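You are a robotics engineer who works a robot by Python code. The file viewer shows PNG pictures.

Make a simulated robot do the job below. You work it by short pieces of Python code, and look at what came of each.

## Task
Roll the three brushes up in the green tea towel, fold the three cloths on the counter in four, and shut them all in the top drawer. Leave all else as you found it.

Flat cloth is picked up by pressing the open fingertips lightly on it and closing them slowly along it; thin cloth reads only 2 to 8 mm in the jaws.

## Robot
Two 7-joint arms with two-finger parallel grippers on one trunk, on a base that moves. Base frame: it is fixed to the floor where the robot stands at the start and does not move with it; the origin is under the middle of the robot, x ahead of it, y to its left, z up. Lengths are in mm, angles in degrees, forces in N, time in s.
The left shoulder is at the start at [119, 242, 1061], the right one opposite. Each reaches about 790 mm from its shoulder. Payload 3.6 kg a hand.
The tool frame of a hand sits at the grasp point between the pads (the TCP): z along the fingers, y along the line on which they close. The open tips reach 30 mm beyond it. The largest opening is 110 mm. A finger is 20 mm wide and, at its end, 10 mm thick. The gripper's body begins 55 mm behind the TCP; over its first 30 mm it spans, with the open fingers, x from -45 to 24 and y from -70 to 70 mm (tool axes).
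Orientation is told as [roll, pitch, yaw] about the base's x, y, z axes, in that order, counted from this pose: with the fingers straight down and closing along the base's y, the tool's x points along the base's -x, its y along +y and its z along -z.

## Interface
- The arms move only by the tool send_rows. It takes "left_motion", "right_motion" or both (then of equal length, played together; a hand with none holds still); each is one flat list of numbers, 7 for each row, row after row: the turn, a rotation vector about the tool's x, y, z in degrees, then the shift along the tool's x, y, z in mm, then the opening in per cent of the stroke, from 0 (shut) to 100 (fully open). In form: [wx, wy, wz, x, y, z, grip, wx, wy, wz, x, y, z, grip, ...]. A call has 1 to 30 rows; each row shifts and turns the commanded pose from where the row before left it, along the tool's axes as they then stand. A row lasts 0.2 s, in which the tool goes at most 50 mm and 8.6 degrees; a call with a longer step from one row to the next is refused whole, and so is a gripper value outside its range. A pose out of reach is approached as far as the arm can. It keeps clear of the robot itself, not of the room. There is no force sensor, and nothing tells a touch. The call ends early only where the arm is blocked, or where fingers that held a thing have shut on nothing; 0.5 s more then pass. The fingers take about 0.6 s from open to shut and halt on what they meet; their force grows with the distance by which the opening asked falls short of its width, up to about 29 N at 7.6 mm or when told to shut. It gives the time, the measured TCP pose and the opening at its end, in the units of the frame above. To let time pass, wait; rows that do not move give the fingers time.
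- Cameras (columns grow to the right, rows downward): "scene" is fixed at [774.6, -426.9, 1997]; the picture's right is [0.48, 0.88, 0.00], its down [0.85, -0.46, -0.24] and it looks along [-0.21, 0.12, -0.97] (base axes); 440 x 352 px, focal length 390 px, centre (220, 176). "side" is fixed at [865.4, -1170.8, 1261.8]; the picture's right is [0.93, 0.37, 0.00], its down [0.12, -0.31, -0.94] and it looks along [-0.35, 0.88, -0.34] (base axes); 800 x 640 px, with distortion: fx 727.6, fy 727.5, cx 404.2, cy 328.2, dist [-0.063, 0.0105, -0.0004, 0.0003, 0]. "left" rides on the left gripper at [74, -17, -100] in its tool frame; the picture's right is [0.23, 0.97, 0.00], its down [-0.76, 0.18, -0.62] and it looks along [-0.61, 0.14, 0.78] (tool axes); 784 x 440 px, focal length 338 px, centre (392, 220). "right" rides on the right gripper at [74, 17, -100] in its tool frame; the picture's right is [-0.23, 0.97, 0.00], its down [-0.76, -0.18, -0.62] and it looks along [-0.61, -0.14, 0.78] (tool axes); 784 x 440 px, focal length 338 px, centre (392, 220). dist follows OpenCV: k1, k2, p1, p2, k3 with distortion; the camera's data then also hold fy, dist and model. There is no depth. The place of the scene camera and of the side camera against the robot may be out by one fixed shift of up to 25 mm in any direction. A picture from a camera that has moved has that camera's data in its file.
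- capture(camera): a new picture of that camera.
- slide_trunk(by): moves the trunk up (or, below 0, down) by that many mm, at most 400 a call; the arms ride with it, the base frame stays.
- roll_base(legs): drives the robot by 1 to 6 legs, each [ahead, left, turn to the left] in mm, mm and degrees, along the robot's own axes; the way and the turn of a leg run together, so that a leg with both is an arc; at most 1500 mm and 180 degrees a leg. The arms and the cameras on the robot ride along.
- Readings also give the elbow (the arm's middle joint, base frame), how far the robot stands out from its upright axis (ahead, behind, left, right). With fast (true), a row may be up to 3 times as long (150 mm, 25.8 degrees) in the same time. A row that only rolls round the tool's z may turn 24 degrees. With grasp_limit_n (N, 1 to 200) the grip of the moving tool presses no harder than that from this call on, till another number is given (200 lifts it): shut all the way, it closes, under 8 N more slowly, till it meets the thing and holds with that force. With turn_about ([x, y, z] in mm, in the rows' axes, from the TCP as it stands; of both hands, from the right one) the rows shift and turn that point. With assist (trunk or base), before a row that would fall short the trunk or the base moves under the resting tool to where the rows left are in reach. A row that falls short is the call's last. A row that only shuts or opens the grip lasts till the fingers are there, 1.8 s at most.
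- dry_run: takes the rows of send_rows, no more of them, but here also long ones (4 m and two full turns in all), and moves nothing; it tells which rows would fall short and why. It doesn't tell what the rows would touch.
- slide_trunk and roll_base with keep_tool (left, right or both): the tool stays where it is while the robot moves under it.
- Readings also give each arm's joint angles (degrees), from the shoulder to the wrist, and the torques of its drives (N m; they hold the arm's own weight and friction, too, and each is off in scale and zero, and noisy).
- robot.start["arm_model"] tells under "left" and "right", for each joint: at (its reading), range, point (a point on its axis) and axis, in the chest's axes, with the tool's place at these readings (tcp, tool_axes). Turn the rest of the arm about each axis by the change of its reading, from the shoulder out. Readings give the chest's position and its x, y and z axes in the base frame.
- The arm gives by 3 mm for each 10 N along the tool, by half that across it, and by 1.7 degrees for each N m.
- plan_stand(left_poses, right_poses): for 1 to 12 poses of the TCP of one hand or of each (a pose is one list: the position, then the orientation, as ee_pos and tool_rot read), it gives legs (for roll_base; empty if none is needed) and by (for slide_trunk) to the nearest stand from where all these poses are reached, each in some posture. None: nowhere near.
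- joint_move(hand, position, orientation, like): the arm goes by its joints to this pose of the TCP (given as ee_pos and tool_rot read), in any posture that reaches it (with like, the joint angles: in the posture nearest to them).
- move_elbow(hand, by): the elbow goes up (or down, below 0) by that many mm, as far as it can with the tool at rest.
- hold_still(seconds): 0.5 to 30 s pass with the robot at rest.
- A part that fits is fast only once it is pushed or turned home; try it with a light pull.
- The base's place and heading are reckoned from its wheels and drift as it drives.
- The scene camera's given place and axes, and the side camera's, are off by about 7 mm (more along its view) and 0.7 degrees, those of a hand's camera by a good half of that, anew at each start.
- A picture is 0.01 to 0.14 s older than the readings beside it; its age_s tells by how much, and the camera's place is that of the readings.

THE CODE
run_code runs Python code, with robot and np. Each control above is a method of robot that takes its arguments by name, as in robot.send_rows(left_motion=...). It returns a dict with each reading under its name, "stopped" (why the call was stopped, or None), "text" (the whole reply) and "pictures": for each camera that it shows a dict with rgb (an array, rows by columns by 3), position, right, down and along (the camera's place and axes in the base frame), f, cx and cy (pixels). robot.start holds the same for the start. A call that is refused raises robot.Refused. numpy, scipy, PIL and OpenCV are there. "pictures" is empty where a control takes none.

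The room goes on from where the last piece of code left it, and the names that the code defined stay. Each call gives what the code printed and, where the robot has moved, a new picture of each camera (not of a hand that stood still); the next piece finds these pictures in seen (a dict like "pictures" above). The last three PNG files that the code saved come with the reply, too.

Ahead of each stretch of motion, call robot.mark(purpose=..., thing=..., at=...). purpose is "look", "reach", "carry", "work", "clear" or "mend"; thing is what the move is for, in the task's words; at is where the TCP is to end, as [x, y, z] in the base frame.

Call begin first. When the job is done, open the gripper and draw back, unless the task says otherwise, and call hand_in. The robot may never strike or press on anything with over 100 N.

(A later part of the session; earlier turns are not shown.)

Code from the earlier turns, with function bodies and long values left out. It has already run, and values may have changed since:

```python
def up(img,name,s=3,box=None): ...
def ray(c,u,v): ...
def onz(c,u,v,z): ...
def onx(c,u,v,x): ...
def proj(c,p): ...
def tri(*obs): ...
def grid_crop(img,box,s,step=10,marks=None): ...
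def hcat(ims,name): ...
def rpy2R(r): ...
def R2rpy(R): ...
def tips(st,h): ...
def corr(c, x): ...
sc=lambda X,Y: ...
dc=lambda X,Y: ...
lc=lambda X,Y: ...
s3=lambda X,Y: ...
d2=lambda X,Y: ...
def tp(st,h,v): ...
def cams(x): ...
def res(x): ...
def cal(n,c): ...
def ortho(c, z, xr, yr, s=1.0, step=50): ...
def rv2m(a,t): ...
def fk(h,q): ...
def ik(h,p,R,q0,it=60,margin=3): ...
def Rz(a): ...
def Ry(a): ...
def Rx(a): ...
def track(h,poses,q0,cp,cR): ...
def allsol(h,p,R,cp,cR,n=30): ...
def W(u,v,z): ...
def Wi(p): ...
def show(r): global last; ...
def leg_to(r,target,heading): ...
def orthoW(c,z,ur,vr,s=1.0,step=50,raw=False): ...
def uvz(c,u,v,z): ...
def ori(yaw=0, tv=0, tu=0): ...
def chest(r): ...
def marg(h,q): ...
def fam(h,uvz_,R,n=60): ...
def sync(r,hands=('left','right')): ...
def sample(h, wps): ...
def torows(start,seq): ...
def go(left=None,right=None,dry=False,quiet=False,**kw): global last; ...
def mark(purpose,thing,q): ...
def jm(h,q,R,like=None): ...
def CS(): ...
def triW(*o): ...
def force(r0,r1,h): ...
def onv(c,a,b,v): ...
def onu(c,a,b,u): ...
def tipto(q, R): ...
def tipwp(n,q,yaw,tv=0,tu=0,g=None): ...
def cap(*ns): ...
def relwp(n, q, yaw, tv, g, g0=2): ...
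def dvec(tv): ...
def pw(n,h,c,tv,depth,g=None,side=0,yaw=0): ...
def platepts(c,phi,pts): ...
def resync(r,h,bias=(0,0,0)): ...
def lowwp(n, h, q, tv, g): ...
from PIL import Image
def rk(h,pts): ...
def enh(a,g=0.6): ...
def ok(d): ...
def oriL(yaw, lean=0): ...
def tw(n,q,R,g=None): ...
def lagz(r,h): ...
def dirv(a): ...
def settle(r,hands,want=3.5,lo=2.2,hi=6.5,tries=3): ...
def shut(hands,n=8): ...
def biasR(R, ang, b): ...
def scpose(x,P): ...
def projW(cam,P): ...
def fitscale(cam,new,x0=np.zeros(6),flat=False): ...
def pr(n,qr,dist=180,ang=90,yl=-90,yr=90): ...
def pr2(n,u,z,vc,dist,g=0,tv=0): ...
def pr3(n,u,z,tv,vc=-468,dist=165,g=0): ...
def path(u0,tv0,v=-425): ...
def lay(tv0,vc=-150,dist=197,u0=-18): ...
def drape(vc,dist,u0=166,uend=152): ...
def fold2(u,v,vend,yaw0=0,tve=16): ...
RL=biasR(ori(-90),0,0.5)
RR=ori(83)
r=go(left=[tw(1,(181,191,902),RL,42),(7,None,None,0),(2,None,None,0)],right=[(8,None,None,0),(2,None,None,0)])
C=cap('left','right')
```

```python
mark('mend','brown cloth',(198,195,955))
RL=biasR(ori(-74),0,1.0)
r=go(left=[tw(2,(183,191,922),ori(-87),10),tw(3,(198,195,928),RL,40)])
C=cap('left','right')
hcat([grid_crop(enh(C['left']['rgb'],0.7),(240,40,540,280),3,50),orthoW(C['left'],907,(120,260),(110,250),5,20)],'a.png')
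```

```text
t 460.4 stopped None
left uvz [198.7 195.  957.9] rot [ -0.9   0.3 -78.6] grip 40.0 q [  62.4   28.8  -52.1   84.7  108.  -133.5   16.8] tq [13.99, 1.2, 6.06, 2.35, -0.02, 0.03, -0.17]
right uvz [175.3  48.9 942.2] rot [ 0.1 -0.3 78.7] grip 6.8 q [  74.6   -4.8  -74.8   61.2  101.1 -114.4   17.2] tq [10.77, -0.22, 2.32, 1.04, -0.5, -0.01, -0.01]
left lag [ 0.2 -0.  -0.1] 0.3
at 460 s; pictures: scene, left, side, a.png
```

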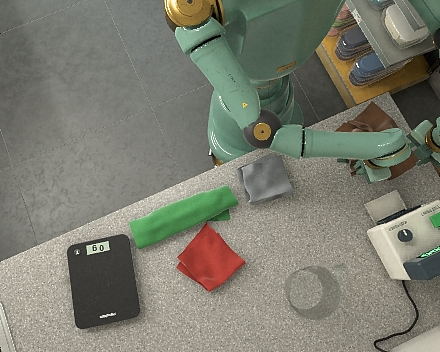

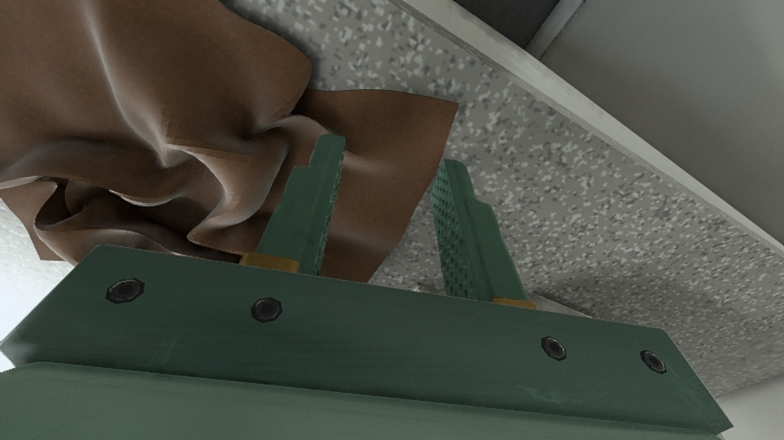

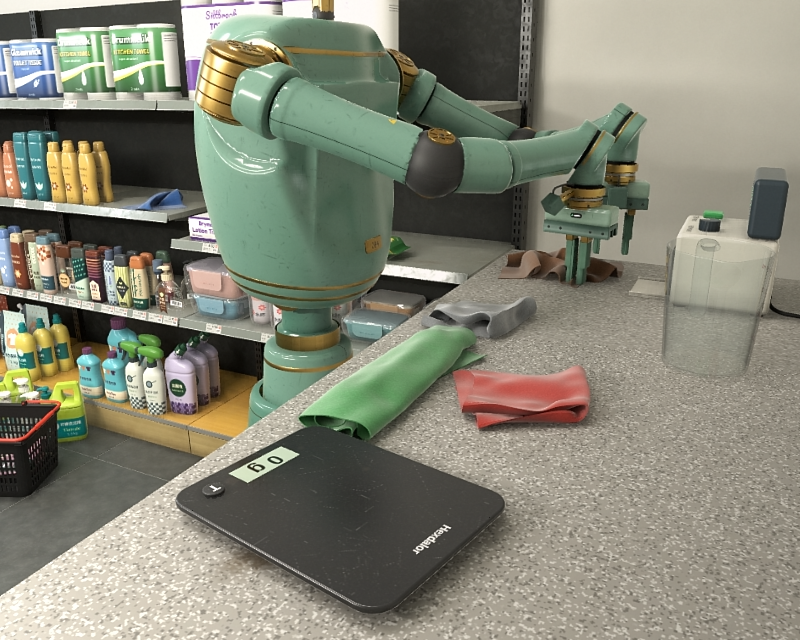

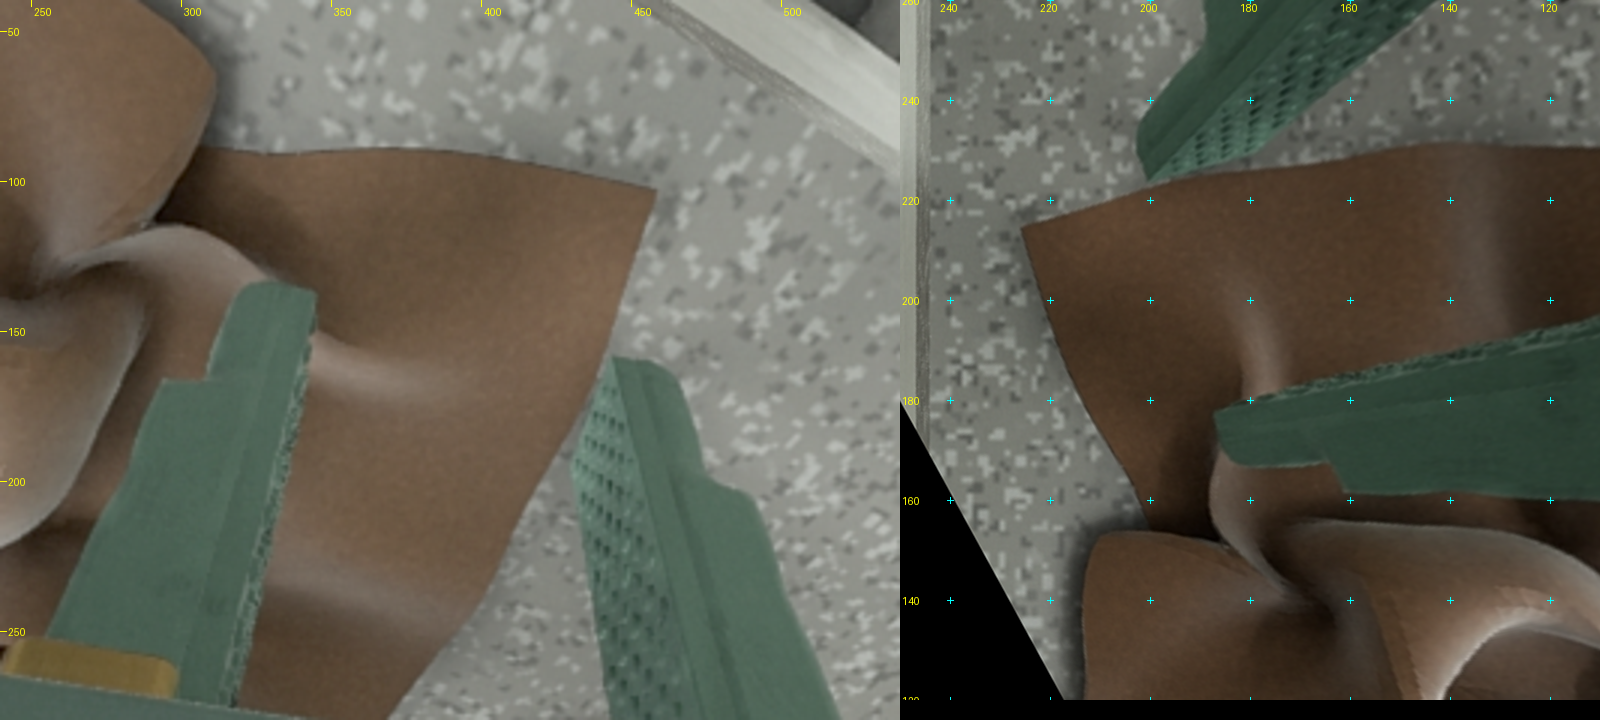

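```python
RL=biasR(ori(-72),18,0.8)
r=go(left=[tw(1,(197,202,918),RL,38),tw(2,(197,202,901.5),RL,38)])
r=settle(r,['left'],want=5,lo=3.8,hi=7)
C=cap('left')
a=grid_crop(enh(C['left']['rgb'],0.7),(240,40,540,280),2.5,50)
r=go(left=[(4,None,None,20)])
C=cap('left')
hcat([a,grid_crop(enh(C['left']['rgb'],0.7),(240,40,540,280),2.5,50)],'a.png')
```

```text
t 461.3 stopped None
left uvz [197.9 201.8 935.9] rot [ -0.6   0.  -76.4] grip 37.0 q [  59.2   29.   -50.8   83.8  102.9 -129.7   14.3] tq [9.37, 2.43, 3.32, 1.13, -0.17, 0.02, -0.16]
right uvz [175.2  48.9 942.2] rot [ 0.  -0.4 78.7] grip 6.8 q [  74.6   -4.8  -74.8   61.2  100.9 -114.2   17.1] tq [10.53, -0.72, 2.57, 0.72, -0.38, 0.02, -0.02]
left lag [ 0.5 -0.3  4.4] 0.2
t 463.1 stopped None
left uvz [197.9 201.5 935.8] rot [ -1.   -0.1 -76.4] grip 19.2 q [  59.4   28.9  -50.9   83.5  103.3 -129.8   14.3] tq [11.43, 1.81, 4.04, 0.95, -0.44, -0.02, -0.17]
right uvz [175.2  48.9 942.2] rot [ 0.  -0.4 78.7] grip 6.8 q [  74.6   -4.8  -74.8   61.2  100.9 -114.2   17.1] tq [10.89, -0.14, 2.6, 1.08, -0.28, -0.16, 0.05]
left lag [ 0.5 -0.6  4.3] 0.3
at 463 s; pictures: scene, left, side, a.png
```

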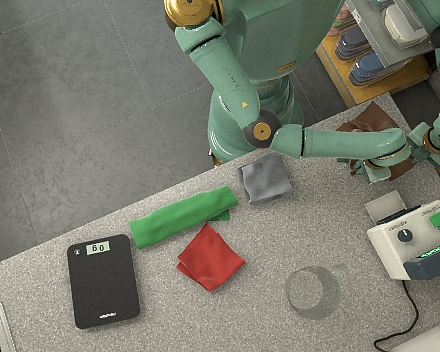

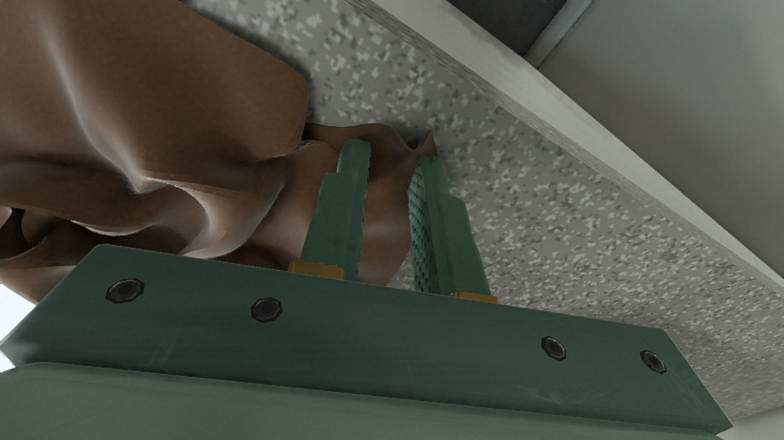

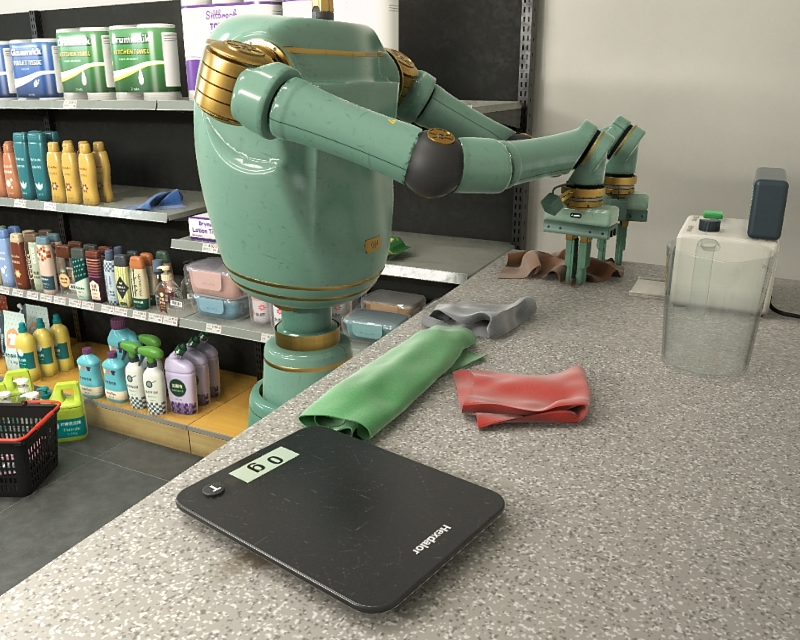

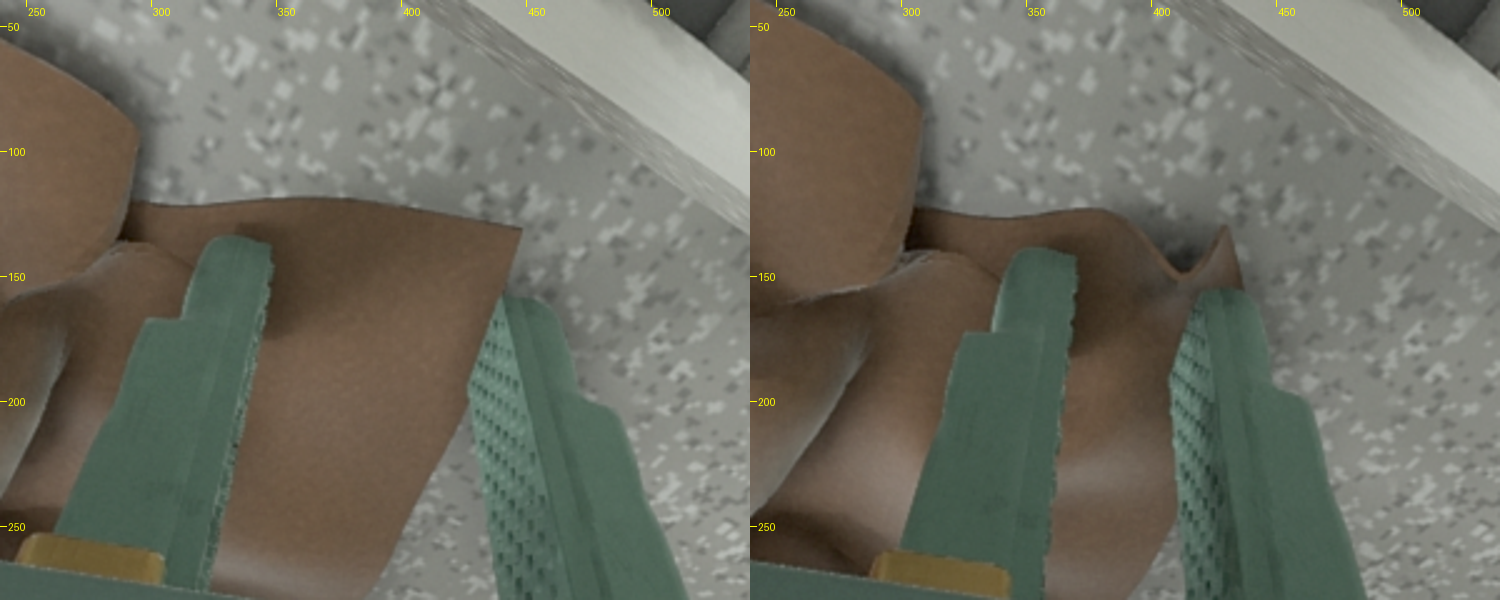

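```python
r=go(left=[(4,None,None,0),(2,None,None,0)])
print(r['left_grip_width'])
if r['left_grip_width']>1.5:
    mark('work','brown cloth',(10,135,1190))
    w=[(tipwp(3,(186,197,965),-80,0,0,0),tipwp(3,(176,35,968),86,0,0,0)),pr2(4,140,1060,90,190),pr2(4,65,1135,55,198),pr2(3,10,1160,35,200)]
    wl=[a for a,b in w];wr=[b for a,b in w]
    d=go(left=wl,right=wr,dry=True)
    if ok(d):
        r=go(left=wl,right=wr)
        C=cap('left','right','side')
        hcat([grid_crop(enh(C['side']['rgb'],0.7),(380,60,620,340),3,50)],'a.png')
```

```text
t 465.3 stopped None
left uvz [197.4 201.3 936. ] rot [ -0.4   0.  -76.4] grip 2.4 q [  59.2   29.1  -51.    84.2  102.8 -129.6   14.6] tq [10.48, 1.97, 3.3, 1.47, -0.12, 0.04, -0.1]
right uvz [175.2  48.9 942.2] rot [ 0.  -0.4 78.7] grip 6.8 q [  74.6   -4.8  -74.8   61.2  100.9 -114.2   17.1] tq [10.82, -0.42, 2.62, 0.95, -0.36, -0.1, 0.01]
left lag [ 0.  -0.8  4.5] 0.4
2.4
left rows 14 max turn 2.7 max step 28.9
right rows 14 max turn 1.0 max step 29.7
every row is in reach
t 468.6 stopped None
left uvz [  10.7  134.5 1188.9] rot [ -0.1   0.  -94.1] grip 2.4 q [ 110.3   39.8  -75.2  124.4  159.4 -129.1   45.1] tq [10.31, -0.35, 5.88, -3.4, 0.18, -0.19, -0.2]
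right uvz [  14.4  -66.2 1193.2] rot [ 0.2 -0.2 85.6] grip 2.4 q [ 110.6   23.6  -75.9  115.5  156.  -126.7   50.9] tq [11.9, 0.87, 5.84, -2.57, 0.04, -0.02, -0.03]
left lag [ 0.7 -0.5 -1.1] 0.2
right lag [ 0.4 -1.2  0.2] 0.3
at 470 s; pictures: scene, right, left, side, a.png
```

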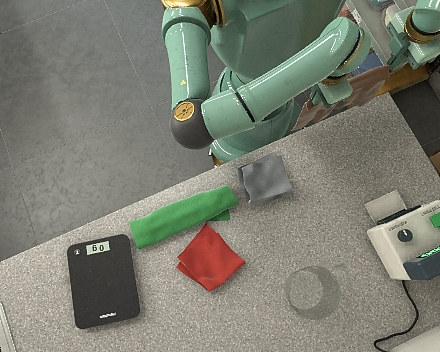

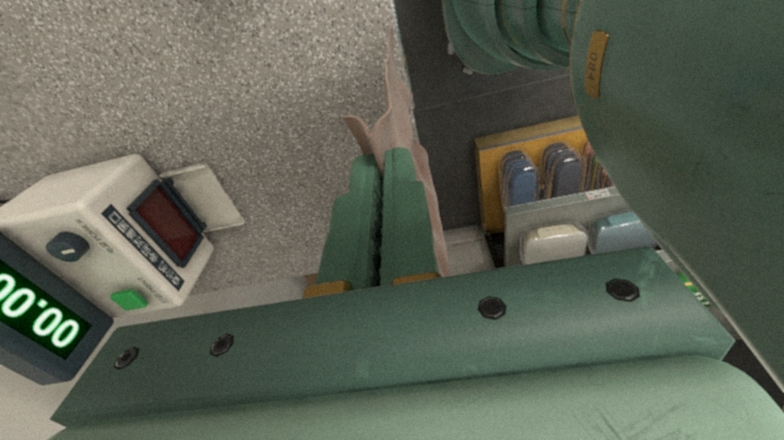

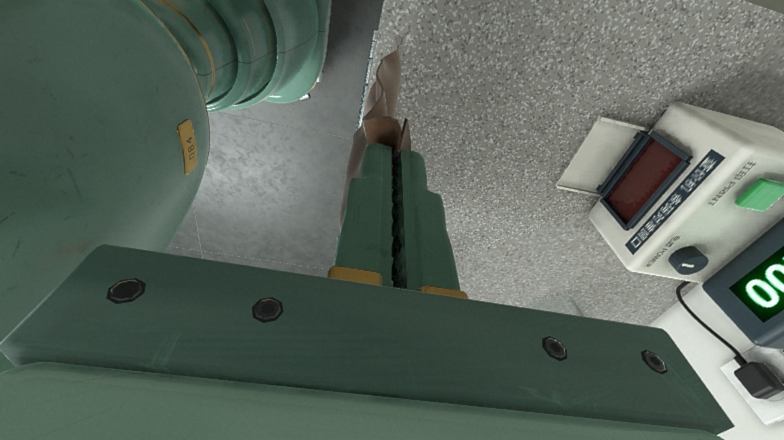

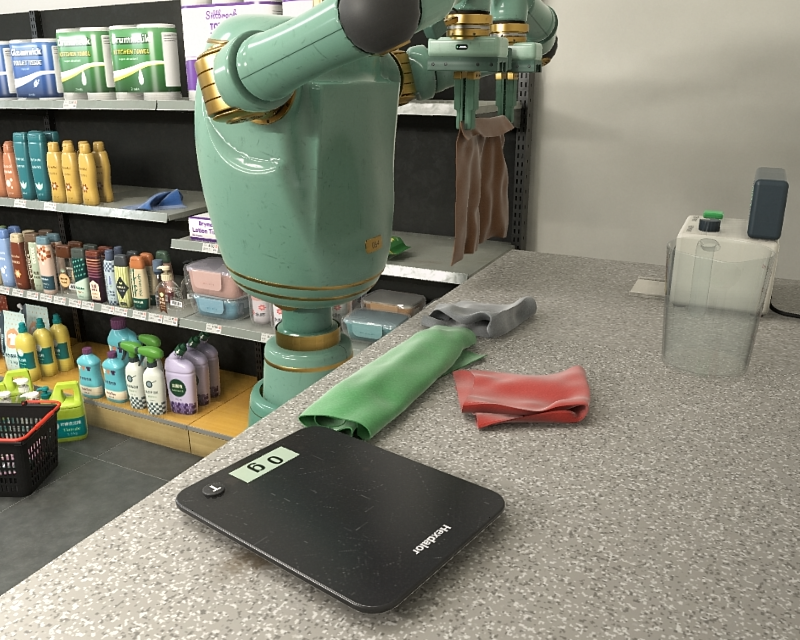

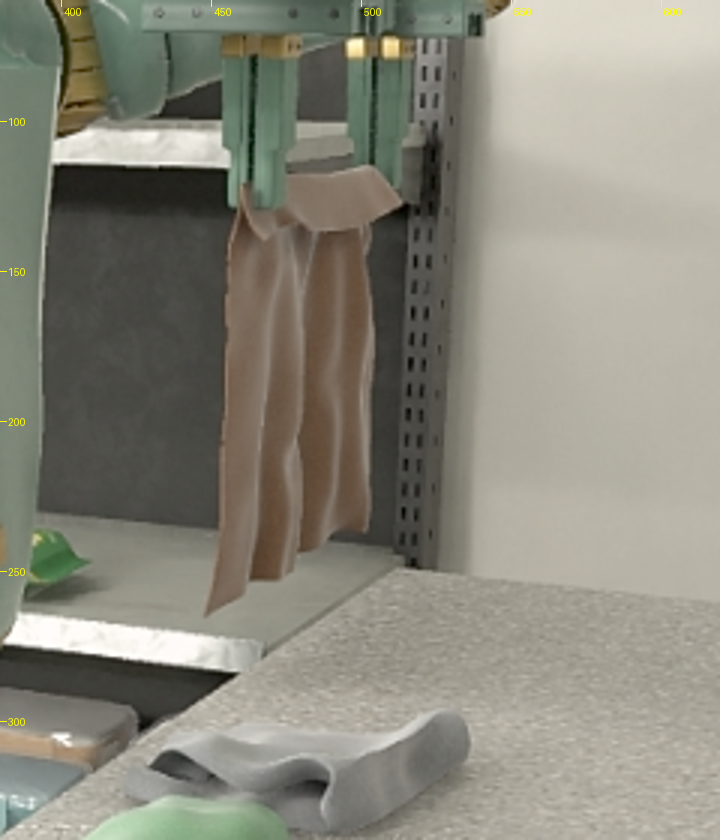

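```python
vc=35;ds=201
mark('work','brown cloth',(214,135,944))
w=[pr2(3,-18,1125,vc,ds),pr2(2,-18,1082,vc,ds),pr2(3,60,1058,vc,ds),pr2(4,138,997,vc,ds),pr2(3,184,946,vc,ds),pr2(3,215,914,vc,ds)]
wl=[a for a,b in w];wr=[b for a,b in w]
d=go(left=wl,right=wr,dry=True)
if ok(d):
    r=go(left=wl,right=wr)
    C=cap('left','right','side','scene')
    hcat([grid_crop(enh(C['side']['rgb'],0.7),(440,200,680,340),4,50),orthoW(C['scene'],907,(-50,300),(-150,250),2,50)],'a.png')
```

```text
left rows 18 max turn 0.0 max step 31.4
right rows 18 max turn 0.0 max step 31.4
every row is in reach
t 475.2 stopped None
left uvz [215.5 135.3 942.9] rot [ -0.1   0.  -94.3] grip 2.4 q [  67.9   21.7  -62.1   77.   102.9 -122.6   -1.3] tq [15.6, 1.27, 5.81, 2.45, -0.08, -0.2, -0.15]
right uvz [218.9 -65.7 946.9] rot [-0.1  0.  86. ] grip 2.4 q [  72.5    9.8  -67.7   67.8  101.8 -118.9    1.9] tq [15.85, 0.33, 5.14, 3.98, -0.09, -0.12, -0.03]
left lag [ 0.5 -0.2 -1.1] 0.1
right lag [-0.1 -0.2 -0.1] 0.3
at 475 s; pictures: scene, right, left, side, a.png
```

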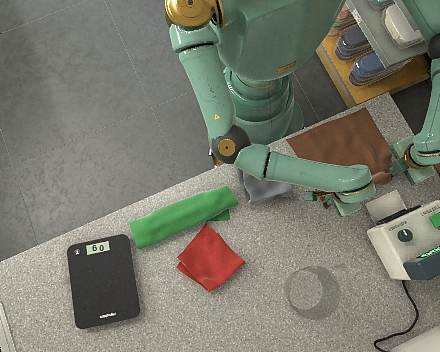

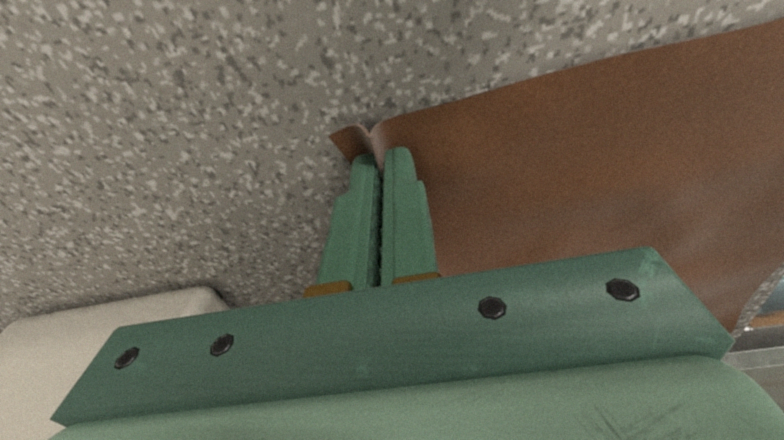

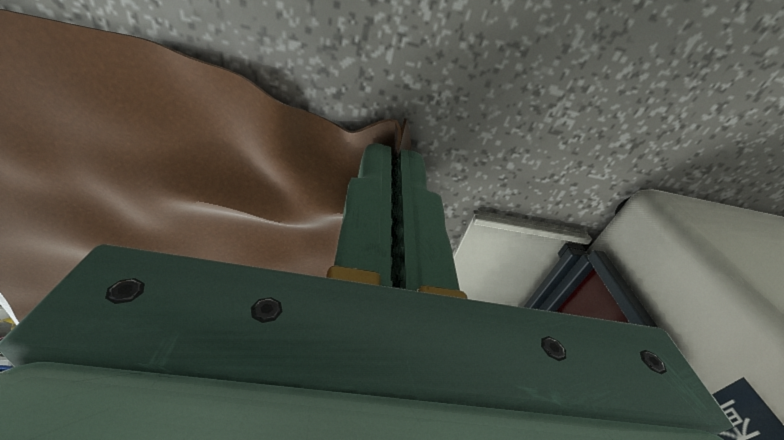

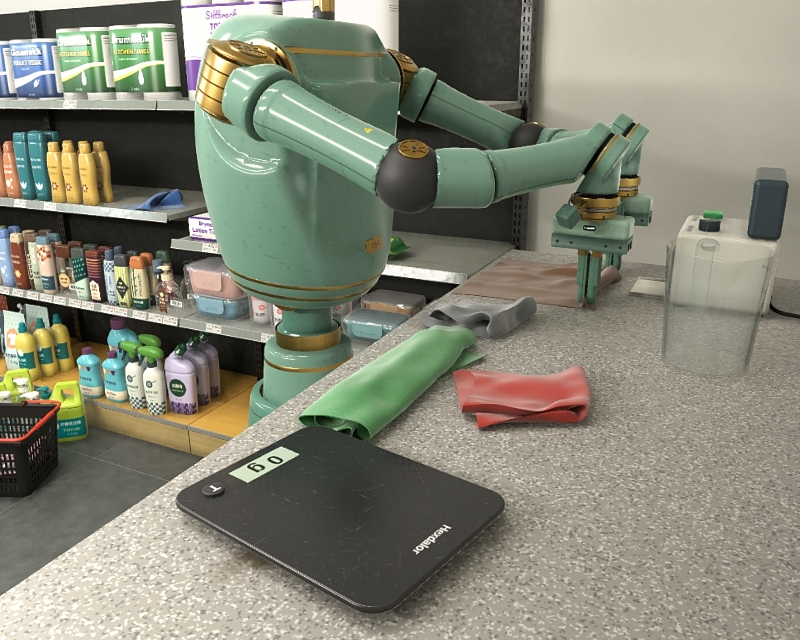

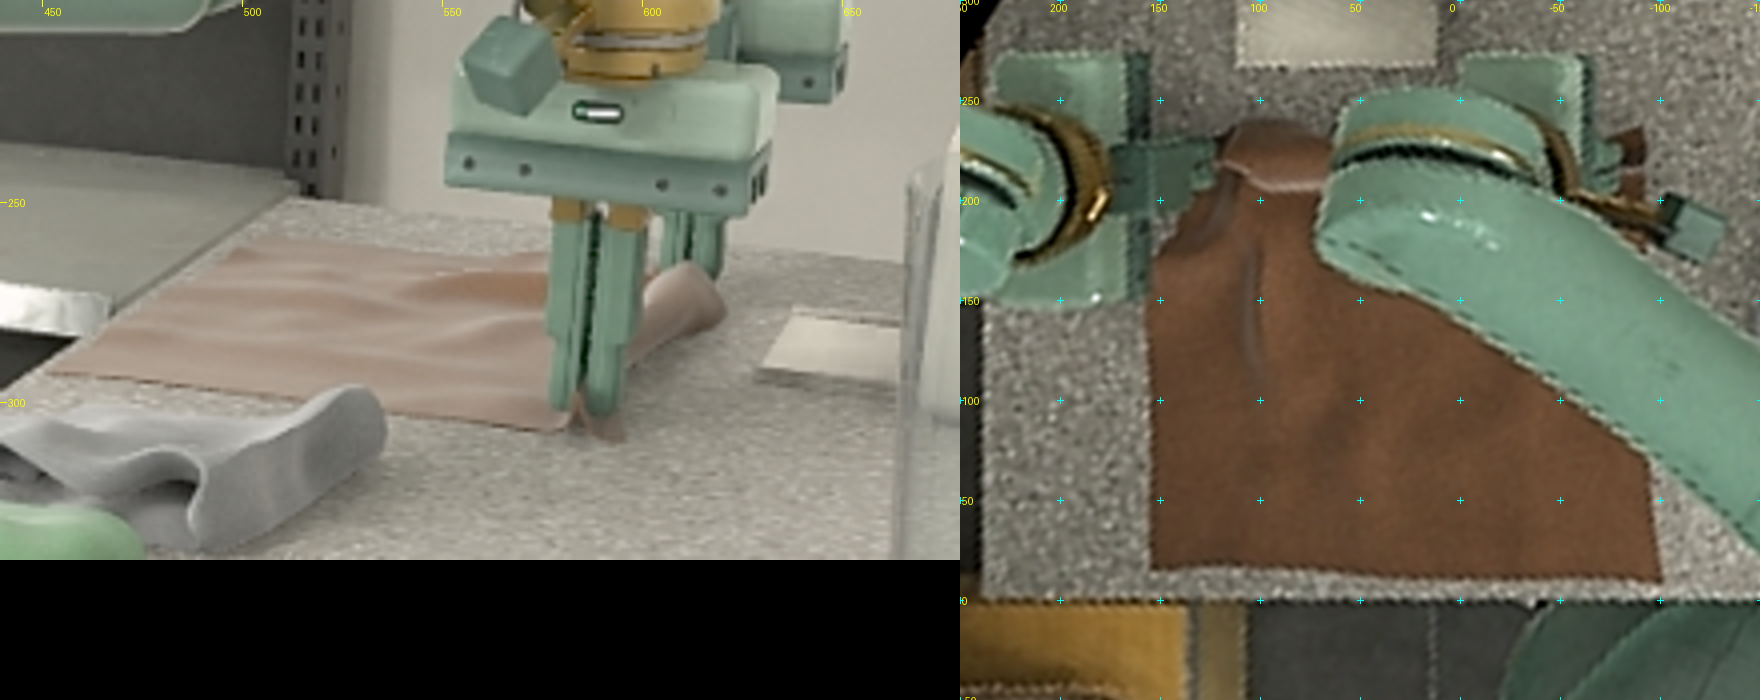

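```python
mark('clear','brown cloth',(222,143,990))
wl=[tipwp(2,(216,143,913),-90,0,0,0),tipwp(3,(226,143,914),-90,0,0,28),tipwp(2,(226,143,955),-90,0,0,34),tipwp(4,(150,130,972),-90,0,0,48)]
wr=[tipwp(2,(219,-66,916),90,0,0,0),tipwp(3,(229,-66,917),90,0,0,28),tipwp(2,(229,-66,958),90,0,0,34),tipwp(4,(150,-70,975),90,0,0,48)]
d=go(left=wl,right=wr,dry=True)
if ok(d):
    r=go(left=wl,right=wr)
    C=cap('left','right','side','scene')
    hcat([orthoW(C['left'],906.5,(-20,300),(-40,200),3,20),orthoW(C['right'],909.5,(-20,300),(-140,100),3,20)],'a.png')
    grid_crop(enh(C['side']['rgb'],0.7),(440,200,680,340),4,50).save('b.png')
```

```text
left rows 11 max turn 0.0 max step 24.9
right rows 11 max turn 0.0 max step 25.5
every row is in reach
t 478.4 stopped None
left uvz [ 150.5  129.4 1001.6] rot [ -0.2   0.  -94.3] grip 48.1 q [  74.5   30.3  -68.4   98.5  118.8 -128.3   18.5] tq [14.26, 1.35, 6.75, 1.13, -0.01, -0.04, -0.12]
right uvz [ 149.9  -70.6 1005. ] rot [ 0.   0.  85.9] grip 48.3 q [  77.2   19.   -71.6   92.4  117.8 -127.8   24.1] tq [14.99, -0.59, 6.5, 2.32, 0.05, 0.0, 0.02]
left lag [ 0.5 -0.6 -0.4] 0.2
right lag [-0.1 -0.6  0. ] 0.2
at 478 s; pictures: scene, right, left, side, a.png, b.png
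```

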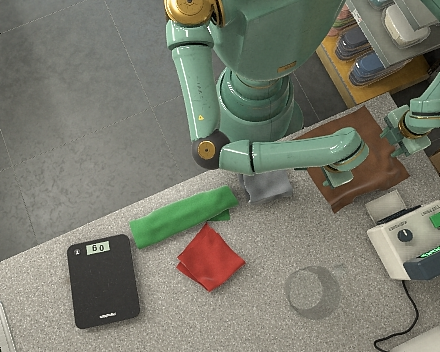

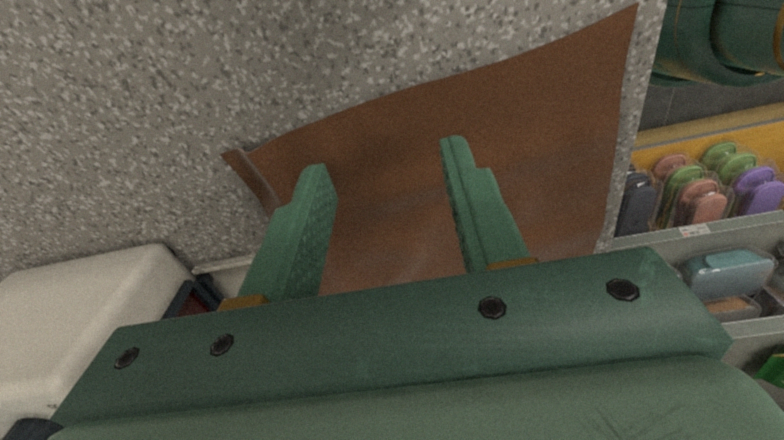

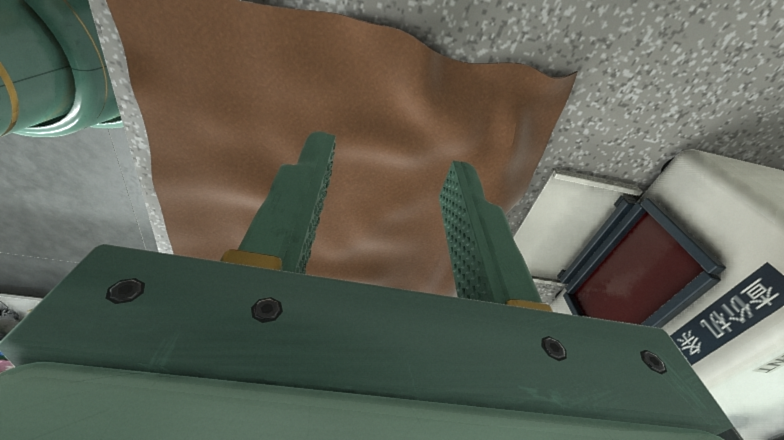

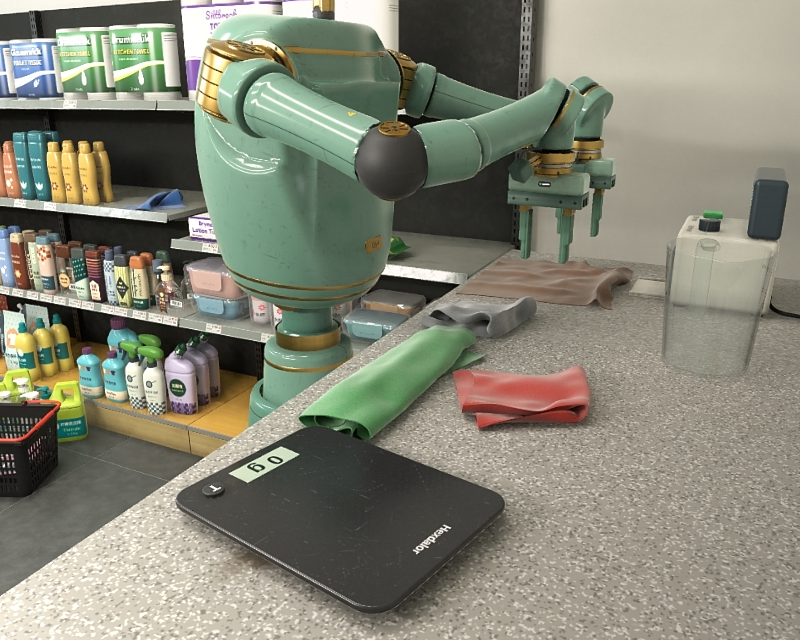

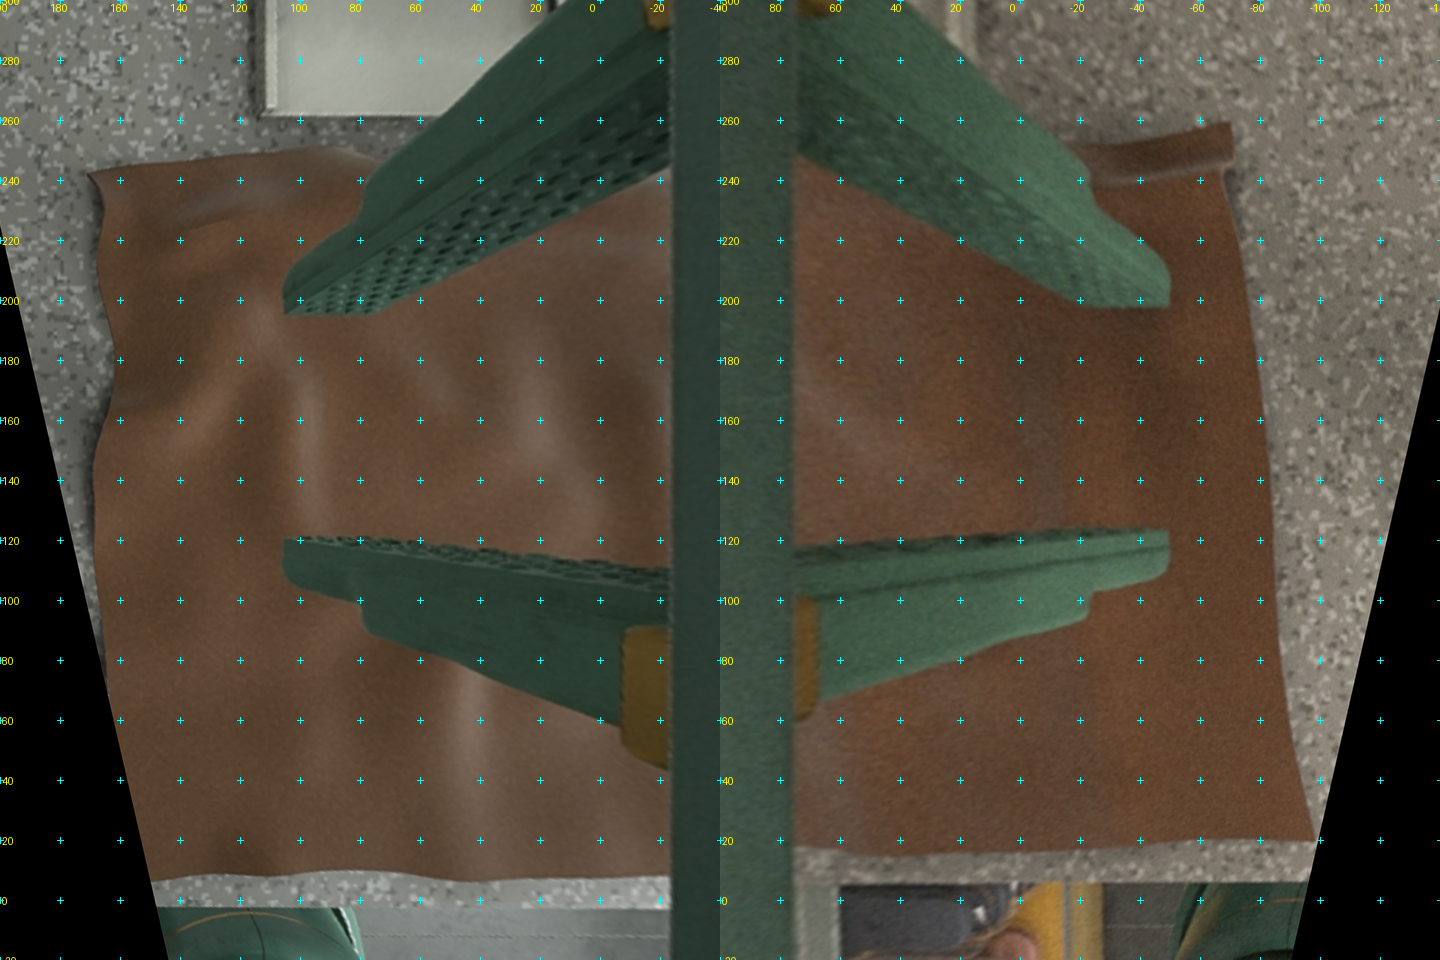

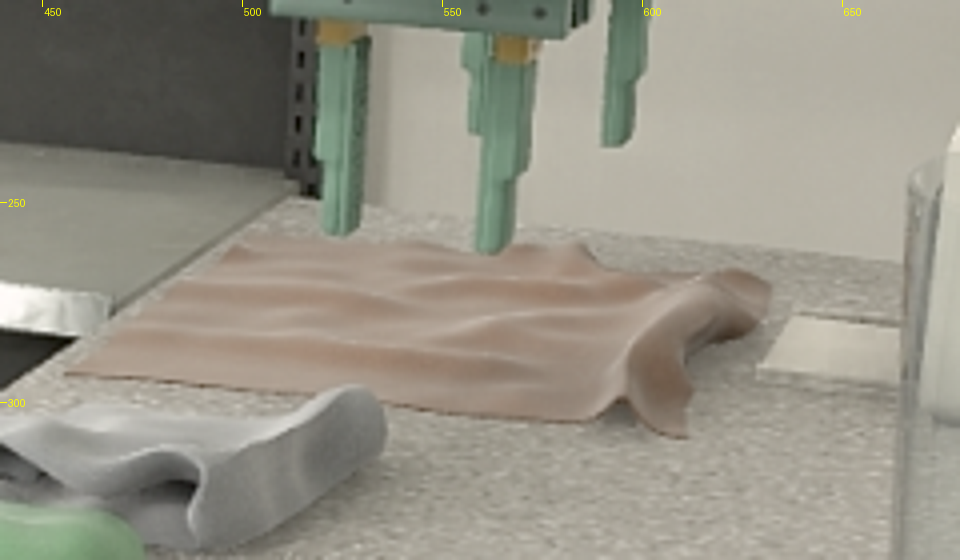

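```python
RL=biasR(ori(-88),0,0.5);RR=ori(92.5)
mark('reach','brown cloth',(134,141,932))
r=go(left=[tw(3,(134,141,925),RL,48),tw(2,(134,141,902),RL,48)],right=[tw(3,(146,-55,928),RR,48),tw(2,(146,-55,906.5),RR,48)])
r=settle(r,['left','right'],want=4.5,lo=3.3,hi=7)
r=go(left=[(4,None,None,26)],right=[(4,None,None,26)],quiet=True)
C=cap('left','right')
hcat([grid_crop(enh(C['left']['rgb'],0.7),(200,20,580,280),2,50),grid_crop(enh(C['right']['rgb'],0.7),(200,20,580,280),2,50)],'a.png')
```

```text
t 480.2 stopped None
left uvz [133.8 139.7 936.2] rot [ -0.4   0.1 -92.5] grip 47.8 q [  64.    31.8  -66.6   99.9  107.  -123.    14.8] tq [9.64, 1.71, 4.16, 0.75, 0.04, -0.03, -0.2]
right uvz [146.  -55.2 941.6] rot [-0.3 -0.2 88.1] grip 47.0 q [  68.8   15.8  -71.4   88.6  105.2 -122.2   16.2] tq [9.84, 0.41, 2.57, 1.65, 0.08, 0.23, 0.02]
left lag [-0.4 -1.3  4.2] 0.3
right lag [ 0.  -0.2  5.1] 0.4
left lag [-1.3 -1.2  4.1] 0.3
right lag [ 0.2 -0.3  5.1] 0.4
at 482 s; pictures: scene, right, left, side, a.png
```

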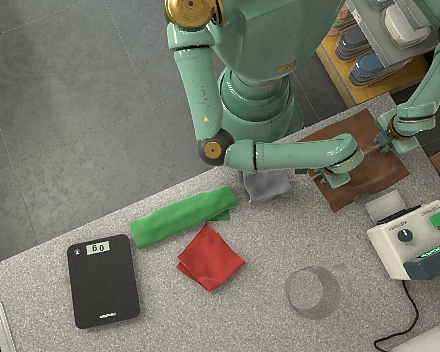

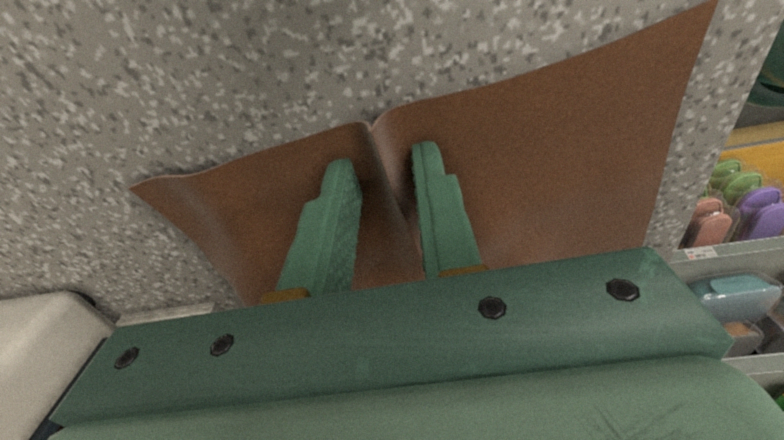

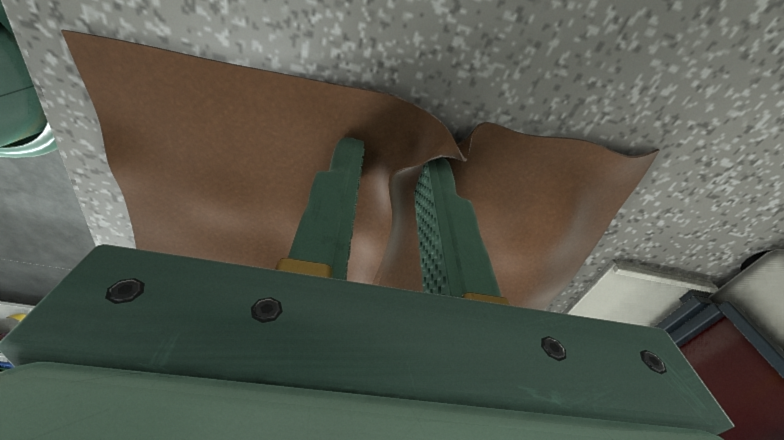

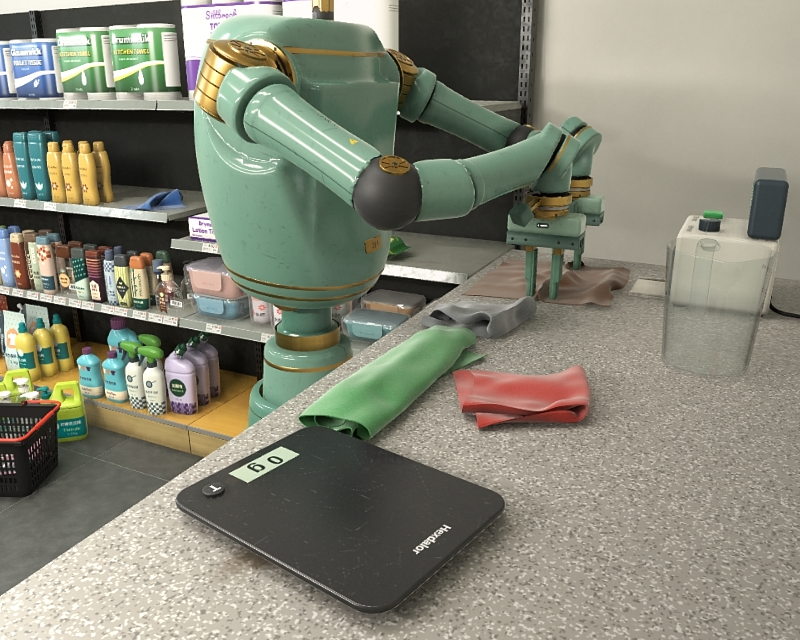

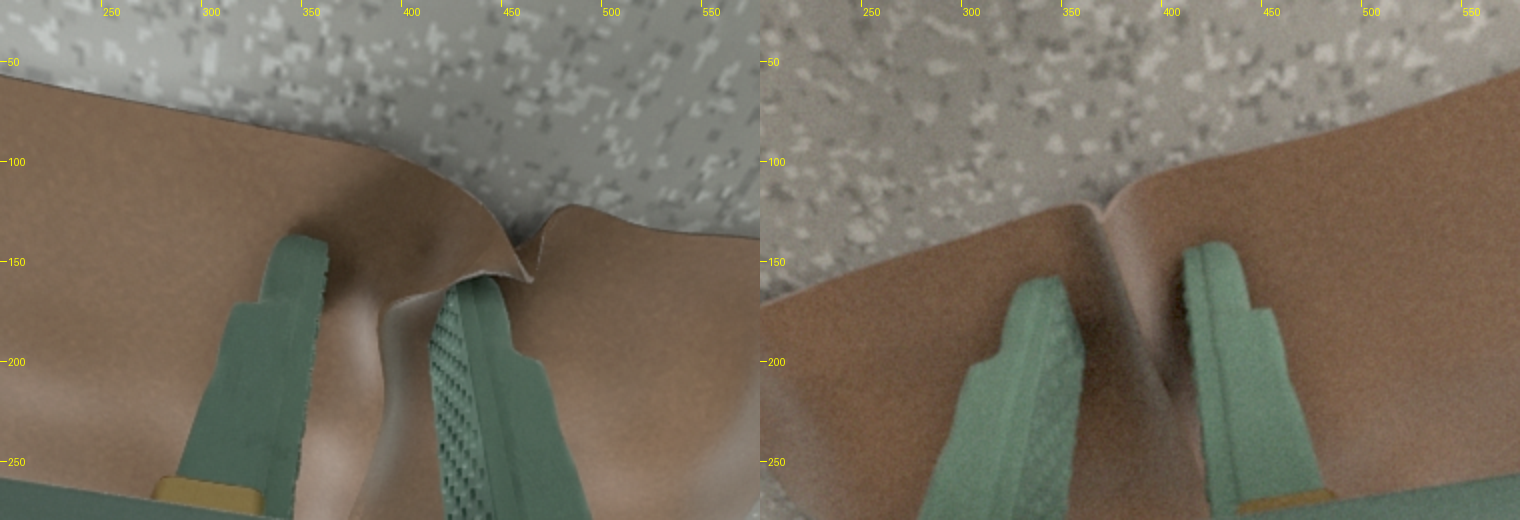

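```python
r=go(left=[(5,None,None,0),(2,None,None,0)],right=[(5,None,None,0),(2,None,None,0)],quiet=True)
print(r['left_grip_width'],r['right_grip_width'])
if min(r['left_grip_width'],r['right_grip_width'])>1.5:
    mark('work','brown cloth',(152,140,945))
    w=drape(41,199,140,152)
    wl=[a for a,b in w];wr=[b for a,b in w]
    d=go(left=wl,right=wr,dry=True)
    if ok(d):
        r=go(left=wl[:4],right=wr[:4])
        C=cap('left','right','side')
        hcat([grid_crop(enh(C['side']['rgb'],0.7),(400,160,620,360),4,50)],'a.png')
```

```text
left lag [-0.4 -1.1  3.9] 0.3
right lag [-0.4 -0.3  5.1] 0.5
5.1 5.7
left rows 23 max turn 1.7 max step 31.6
right rows 23 max turn 1.7 max step 31.5
every row is in reach
t 492.5 stopped None
left uvz [ -18.8  140.1 1016. ] rot [ -9.8   0.3 -94.6] grip 2.4 q [  77.7   42.   -76.6  131.3  134.  -124.9   42.1] tq [10.67, 0.42, 5.94, 0.09, 0.24, 0.07, -0.18]
right uvz [ -15.3  -59.5 1018.7] rot [10.  -0.1 85.6] grip 2.4 q [  82.    23.2  -81.3  121.2  131.9 -121.2   49.5] tq [12.51, -0.17, 6.32, 1.88, 0.15, 0.17, 0.07]
left lag [-0.  -0.4  0.5] 0.5
right lag [-0.5 -1.   0.2] 0.2
at 494 s; pictures: scene, right, left, side, a.png
```

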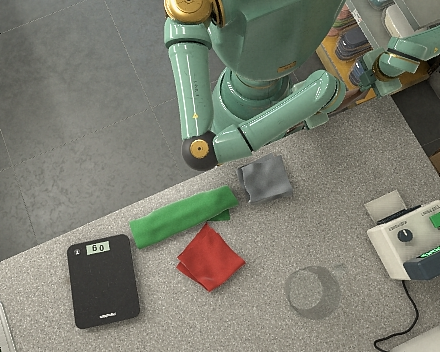

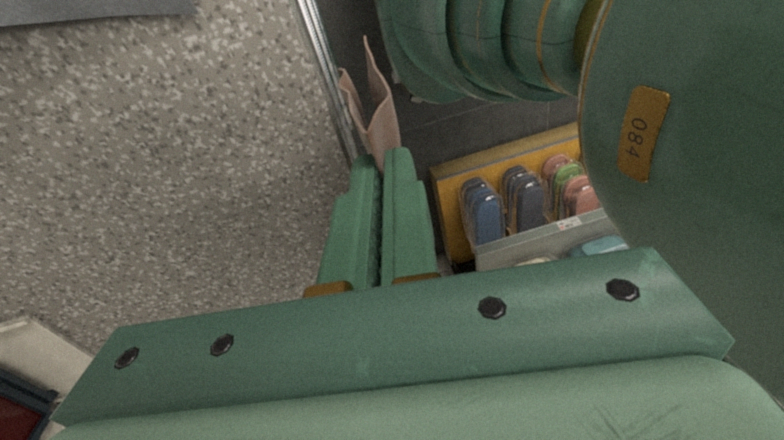

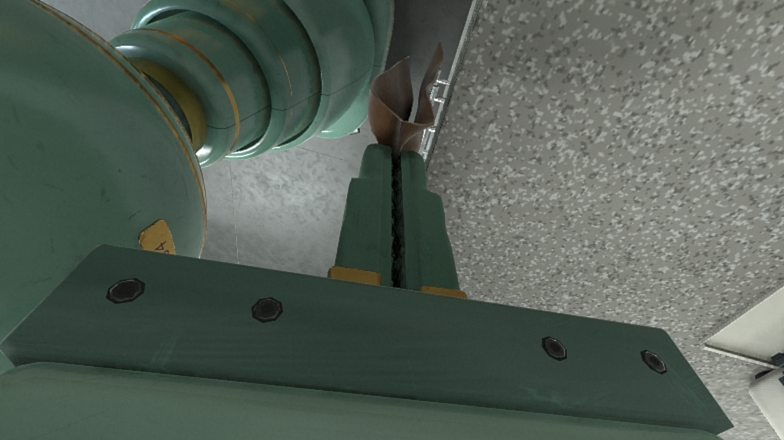

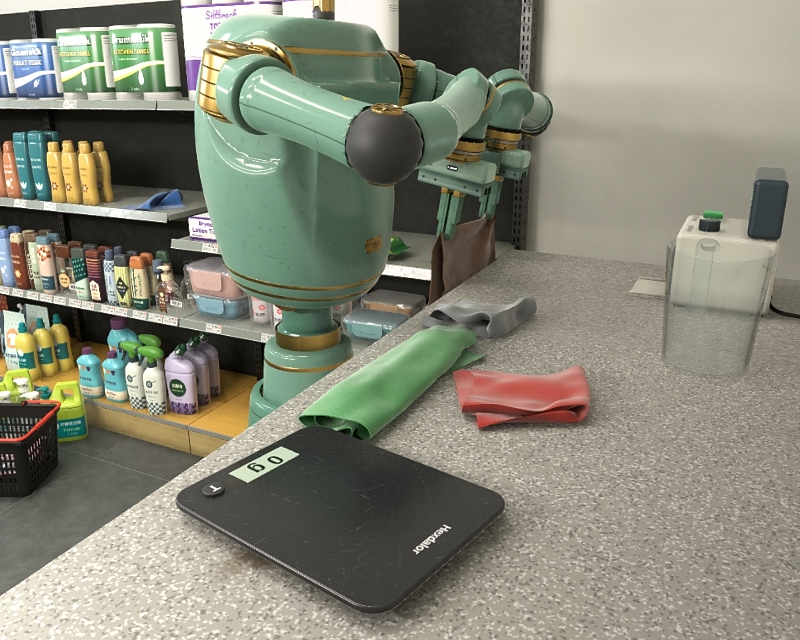

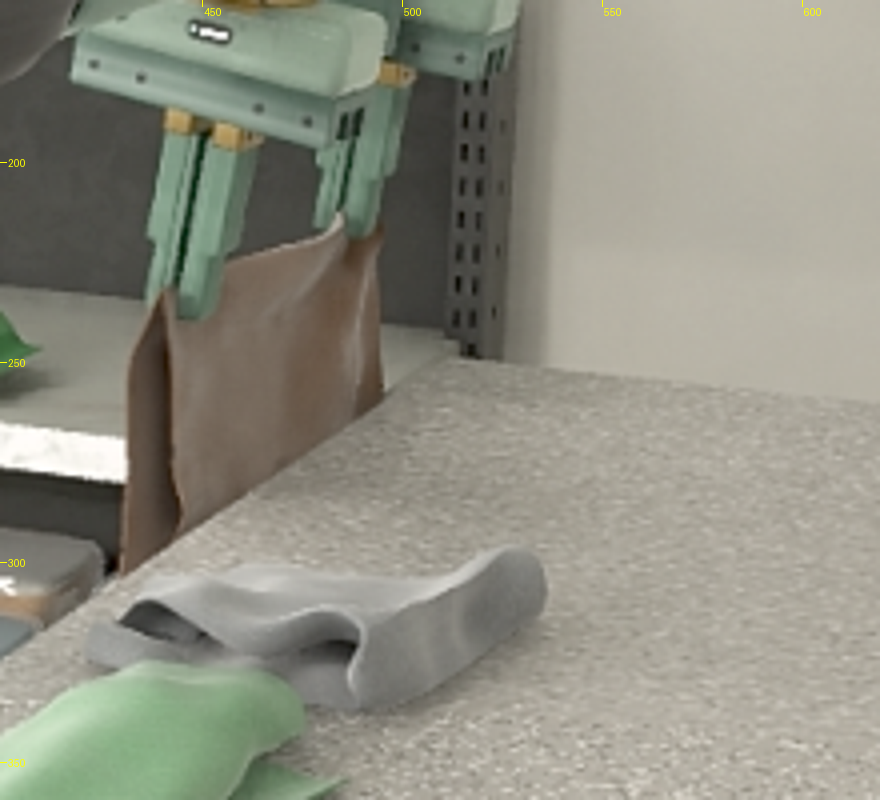

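```python
r=go(left=wl[4:],right=wr[4:])
C=cap('left','right','side','scene')
hcat([grid_crop(enh(C['side']['rgb'],0.7),(440,200,680,340),4,50),orthoW(C['scene'],907,(-50,300),(-150,250),2,50)],'a.png')
hcat([orthoW(C['left'],908,(-20,220),(-40,200),3,20),orthoW(C['right'],911,(-20,220),(-140,100),3,20)],'b.png')
```

```text
t 497.3 stopped None
left uvz [161.7 139.6 944.8] rot [-19.9   0.2 -94.5] grip 2.4 q [  73.5   22.7  -72.    72.9  131.5 -133.6    7.8] tq [14.87, 0.61, 6.3, 1.34, 0.1, 0.08, -0.12]
right uvz [165.7 -59.6 946.6] rot [19.9 -0.2 85.8] grip 2.4 q [  75.9    8.   -74.2   61.4  129.2 -130.2    9.4] tq [15.8, -0.35, 5.33, 3.14, 0.26, 0.16, 0.09]
left lag [-0.5 -0.9  0.6] 0.3
right lag [-0.6 -1.1 -0.6] 0.2
at 498 s; pictures: scene, right, left, side, a.png, b.png
```

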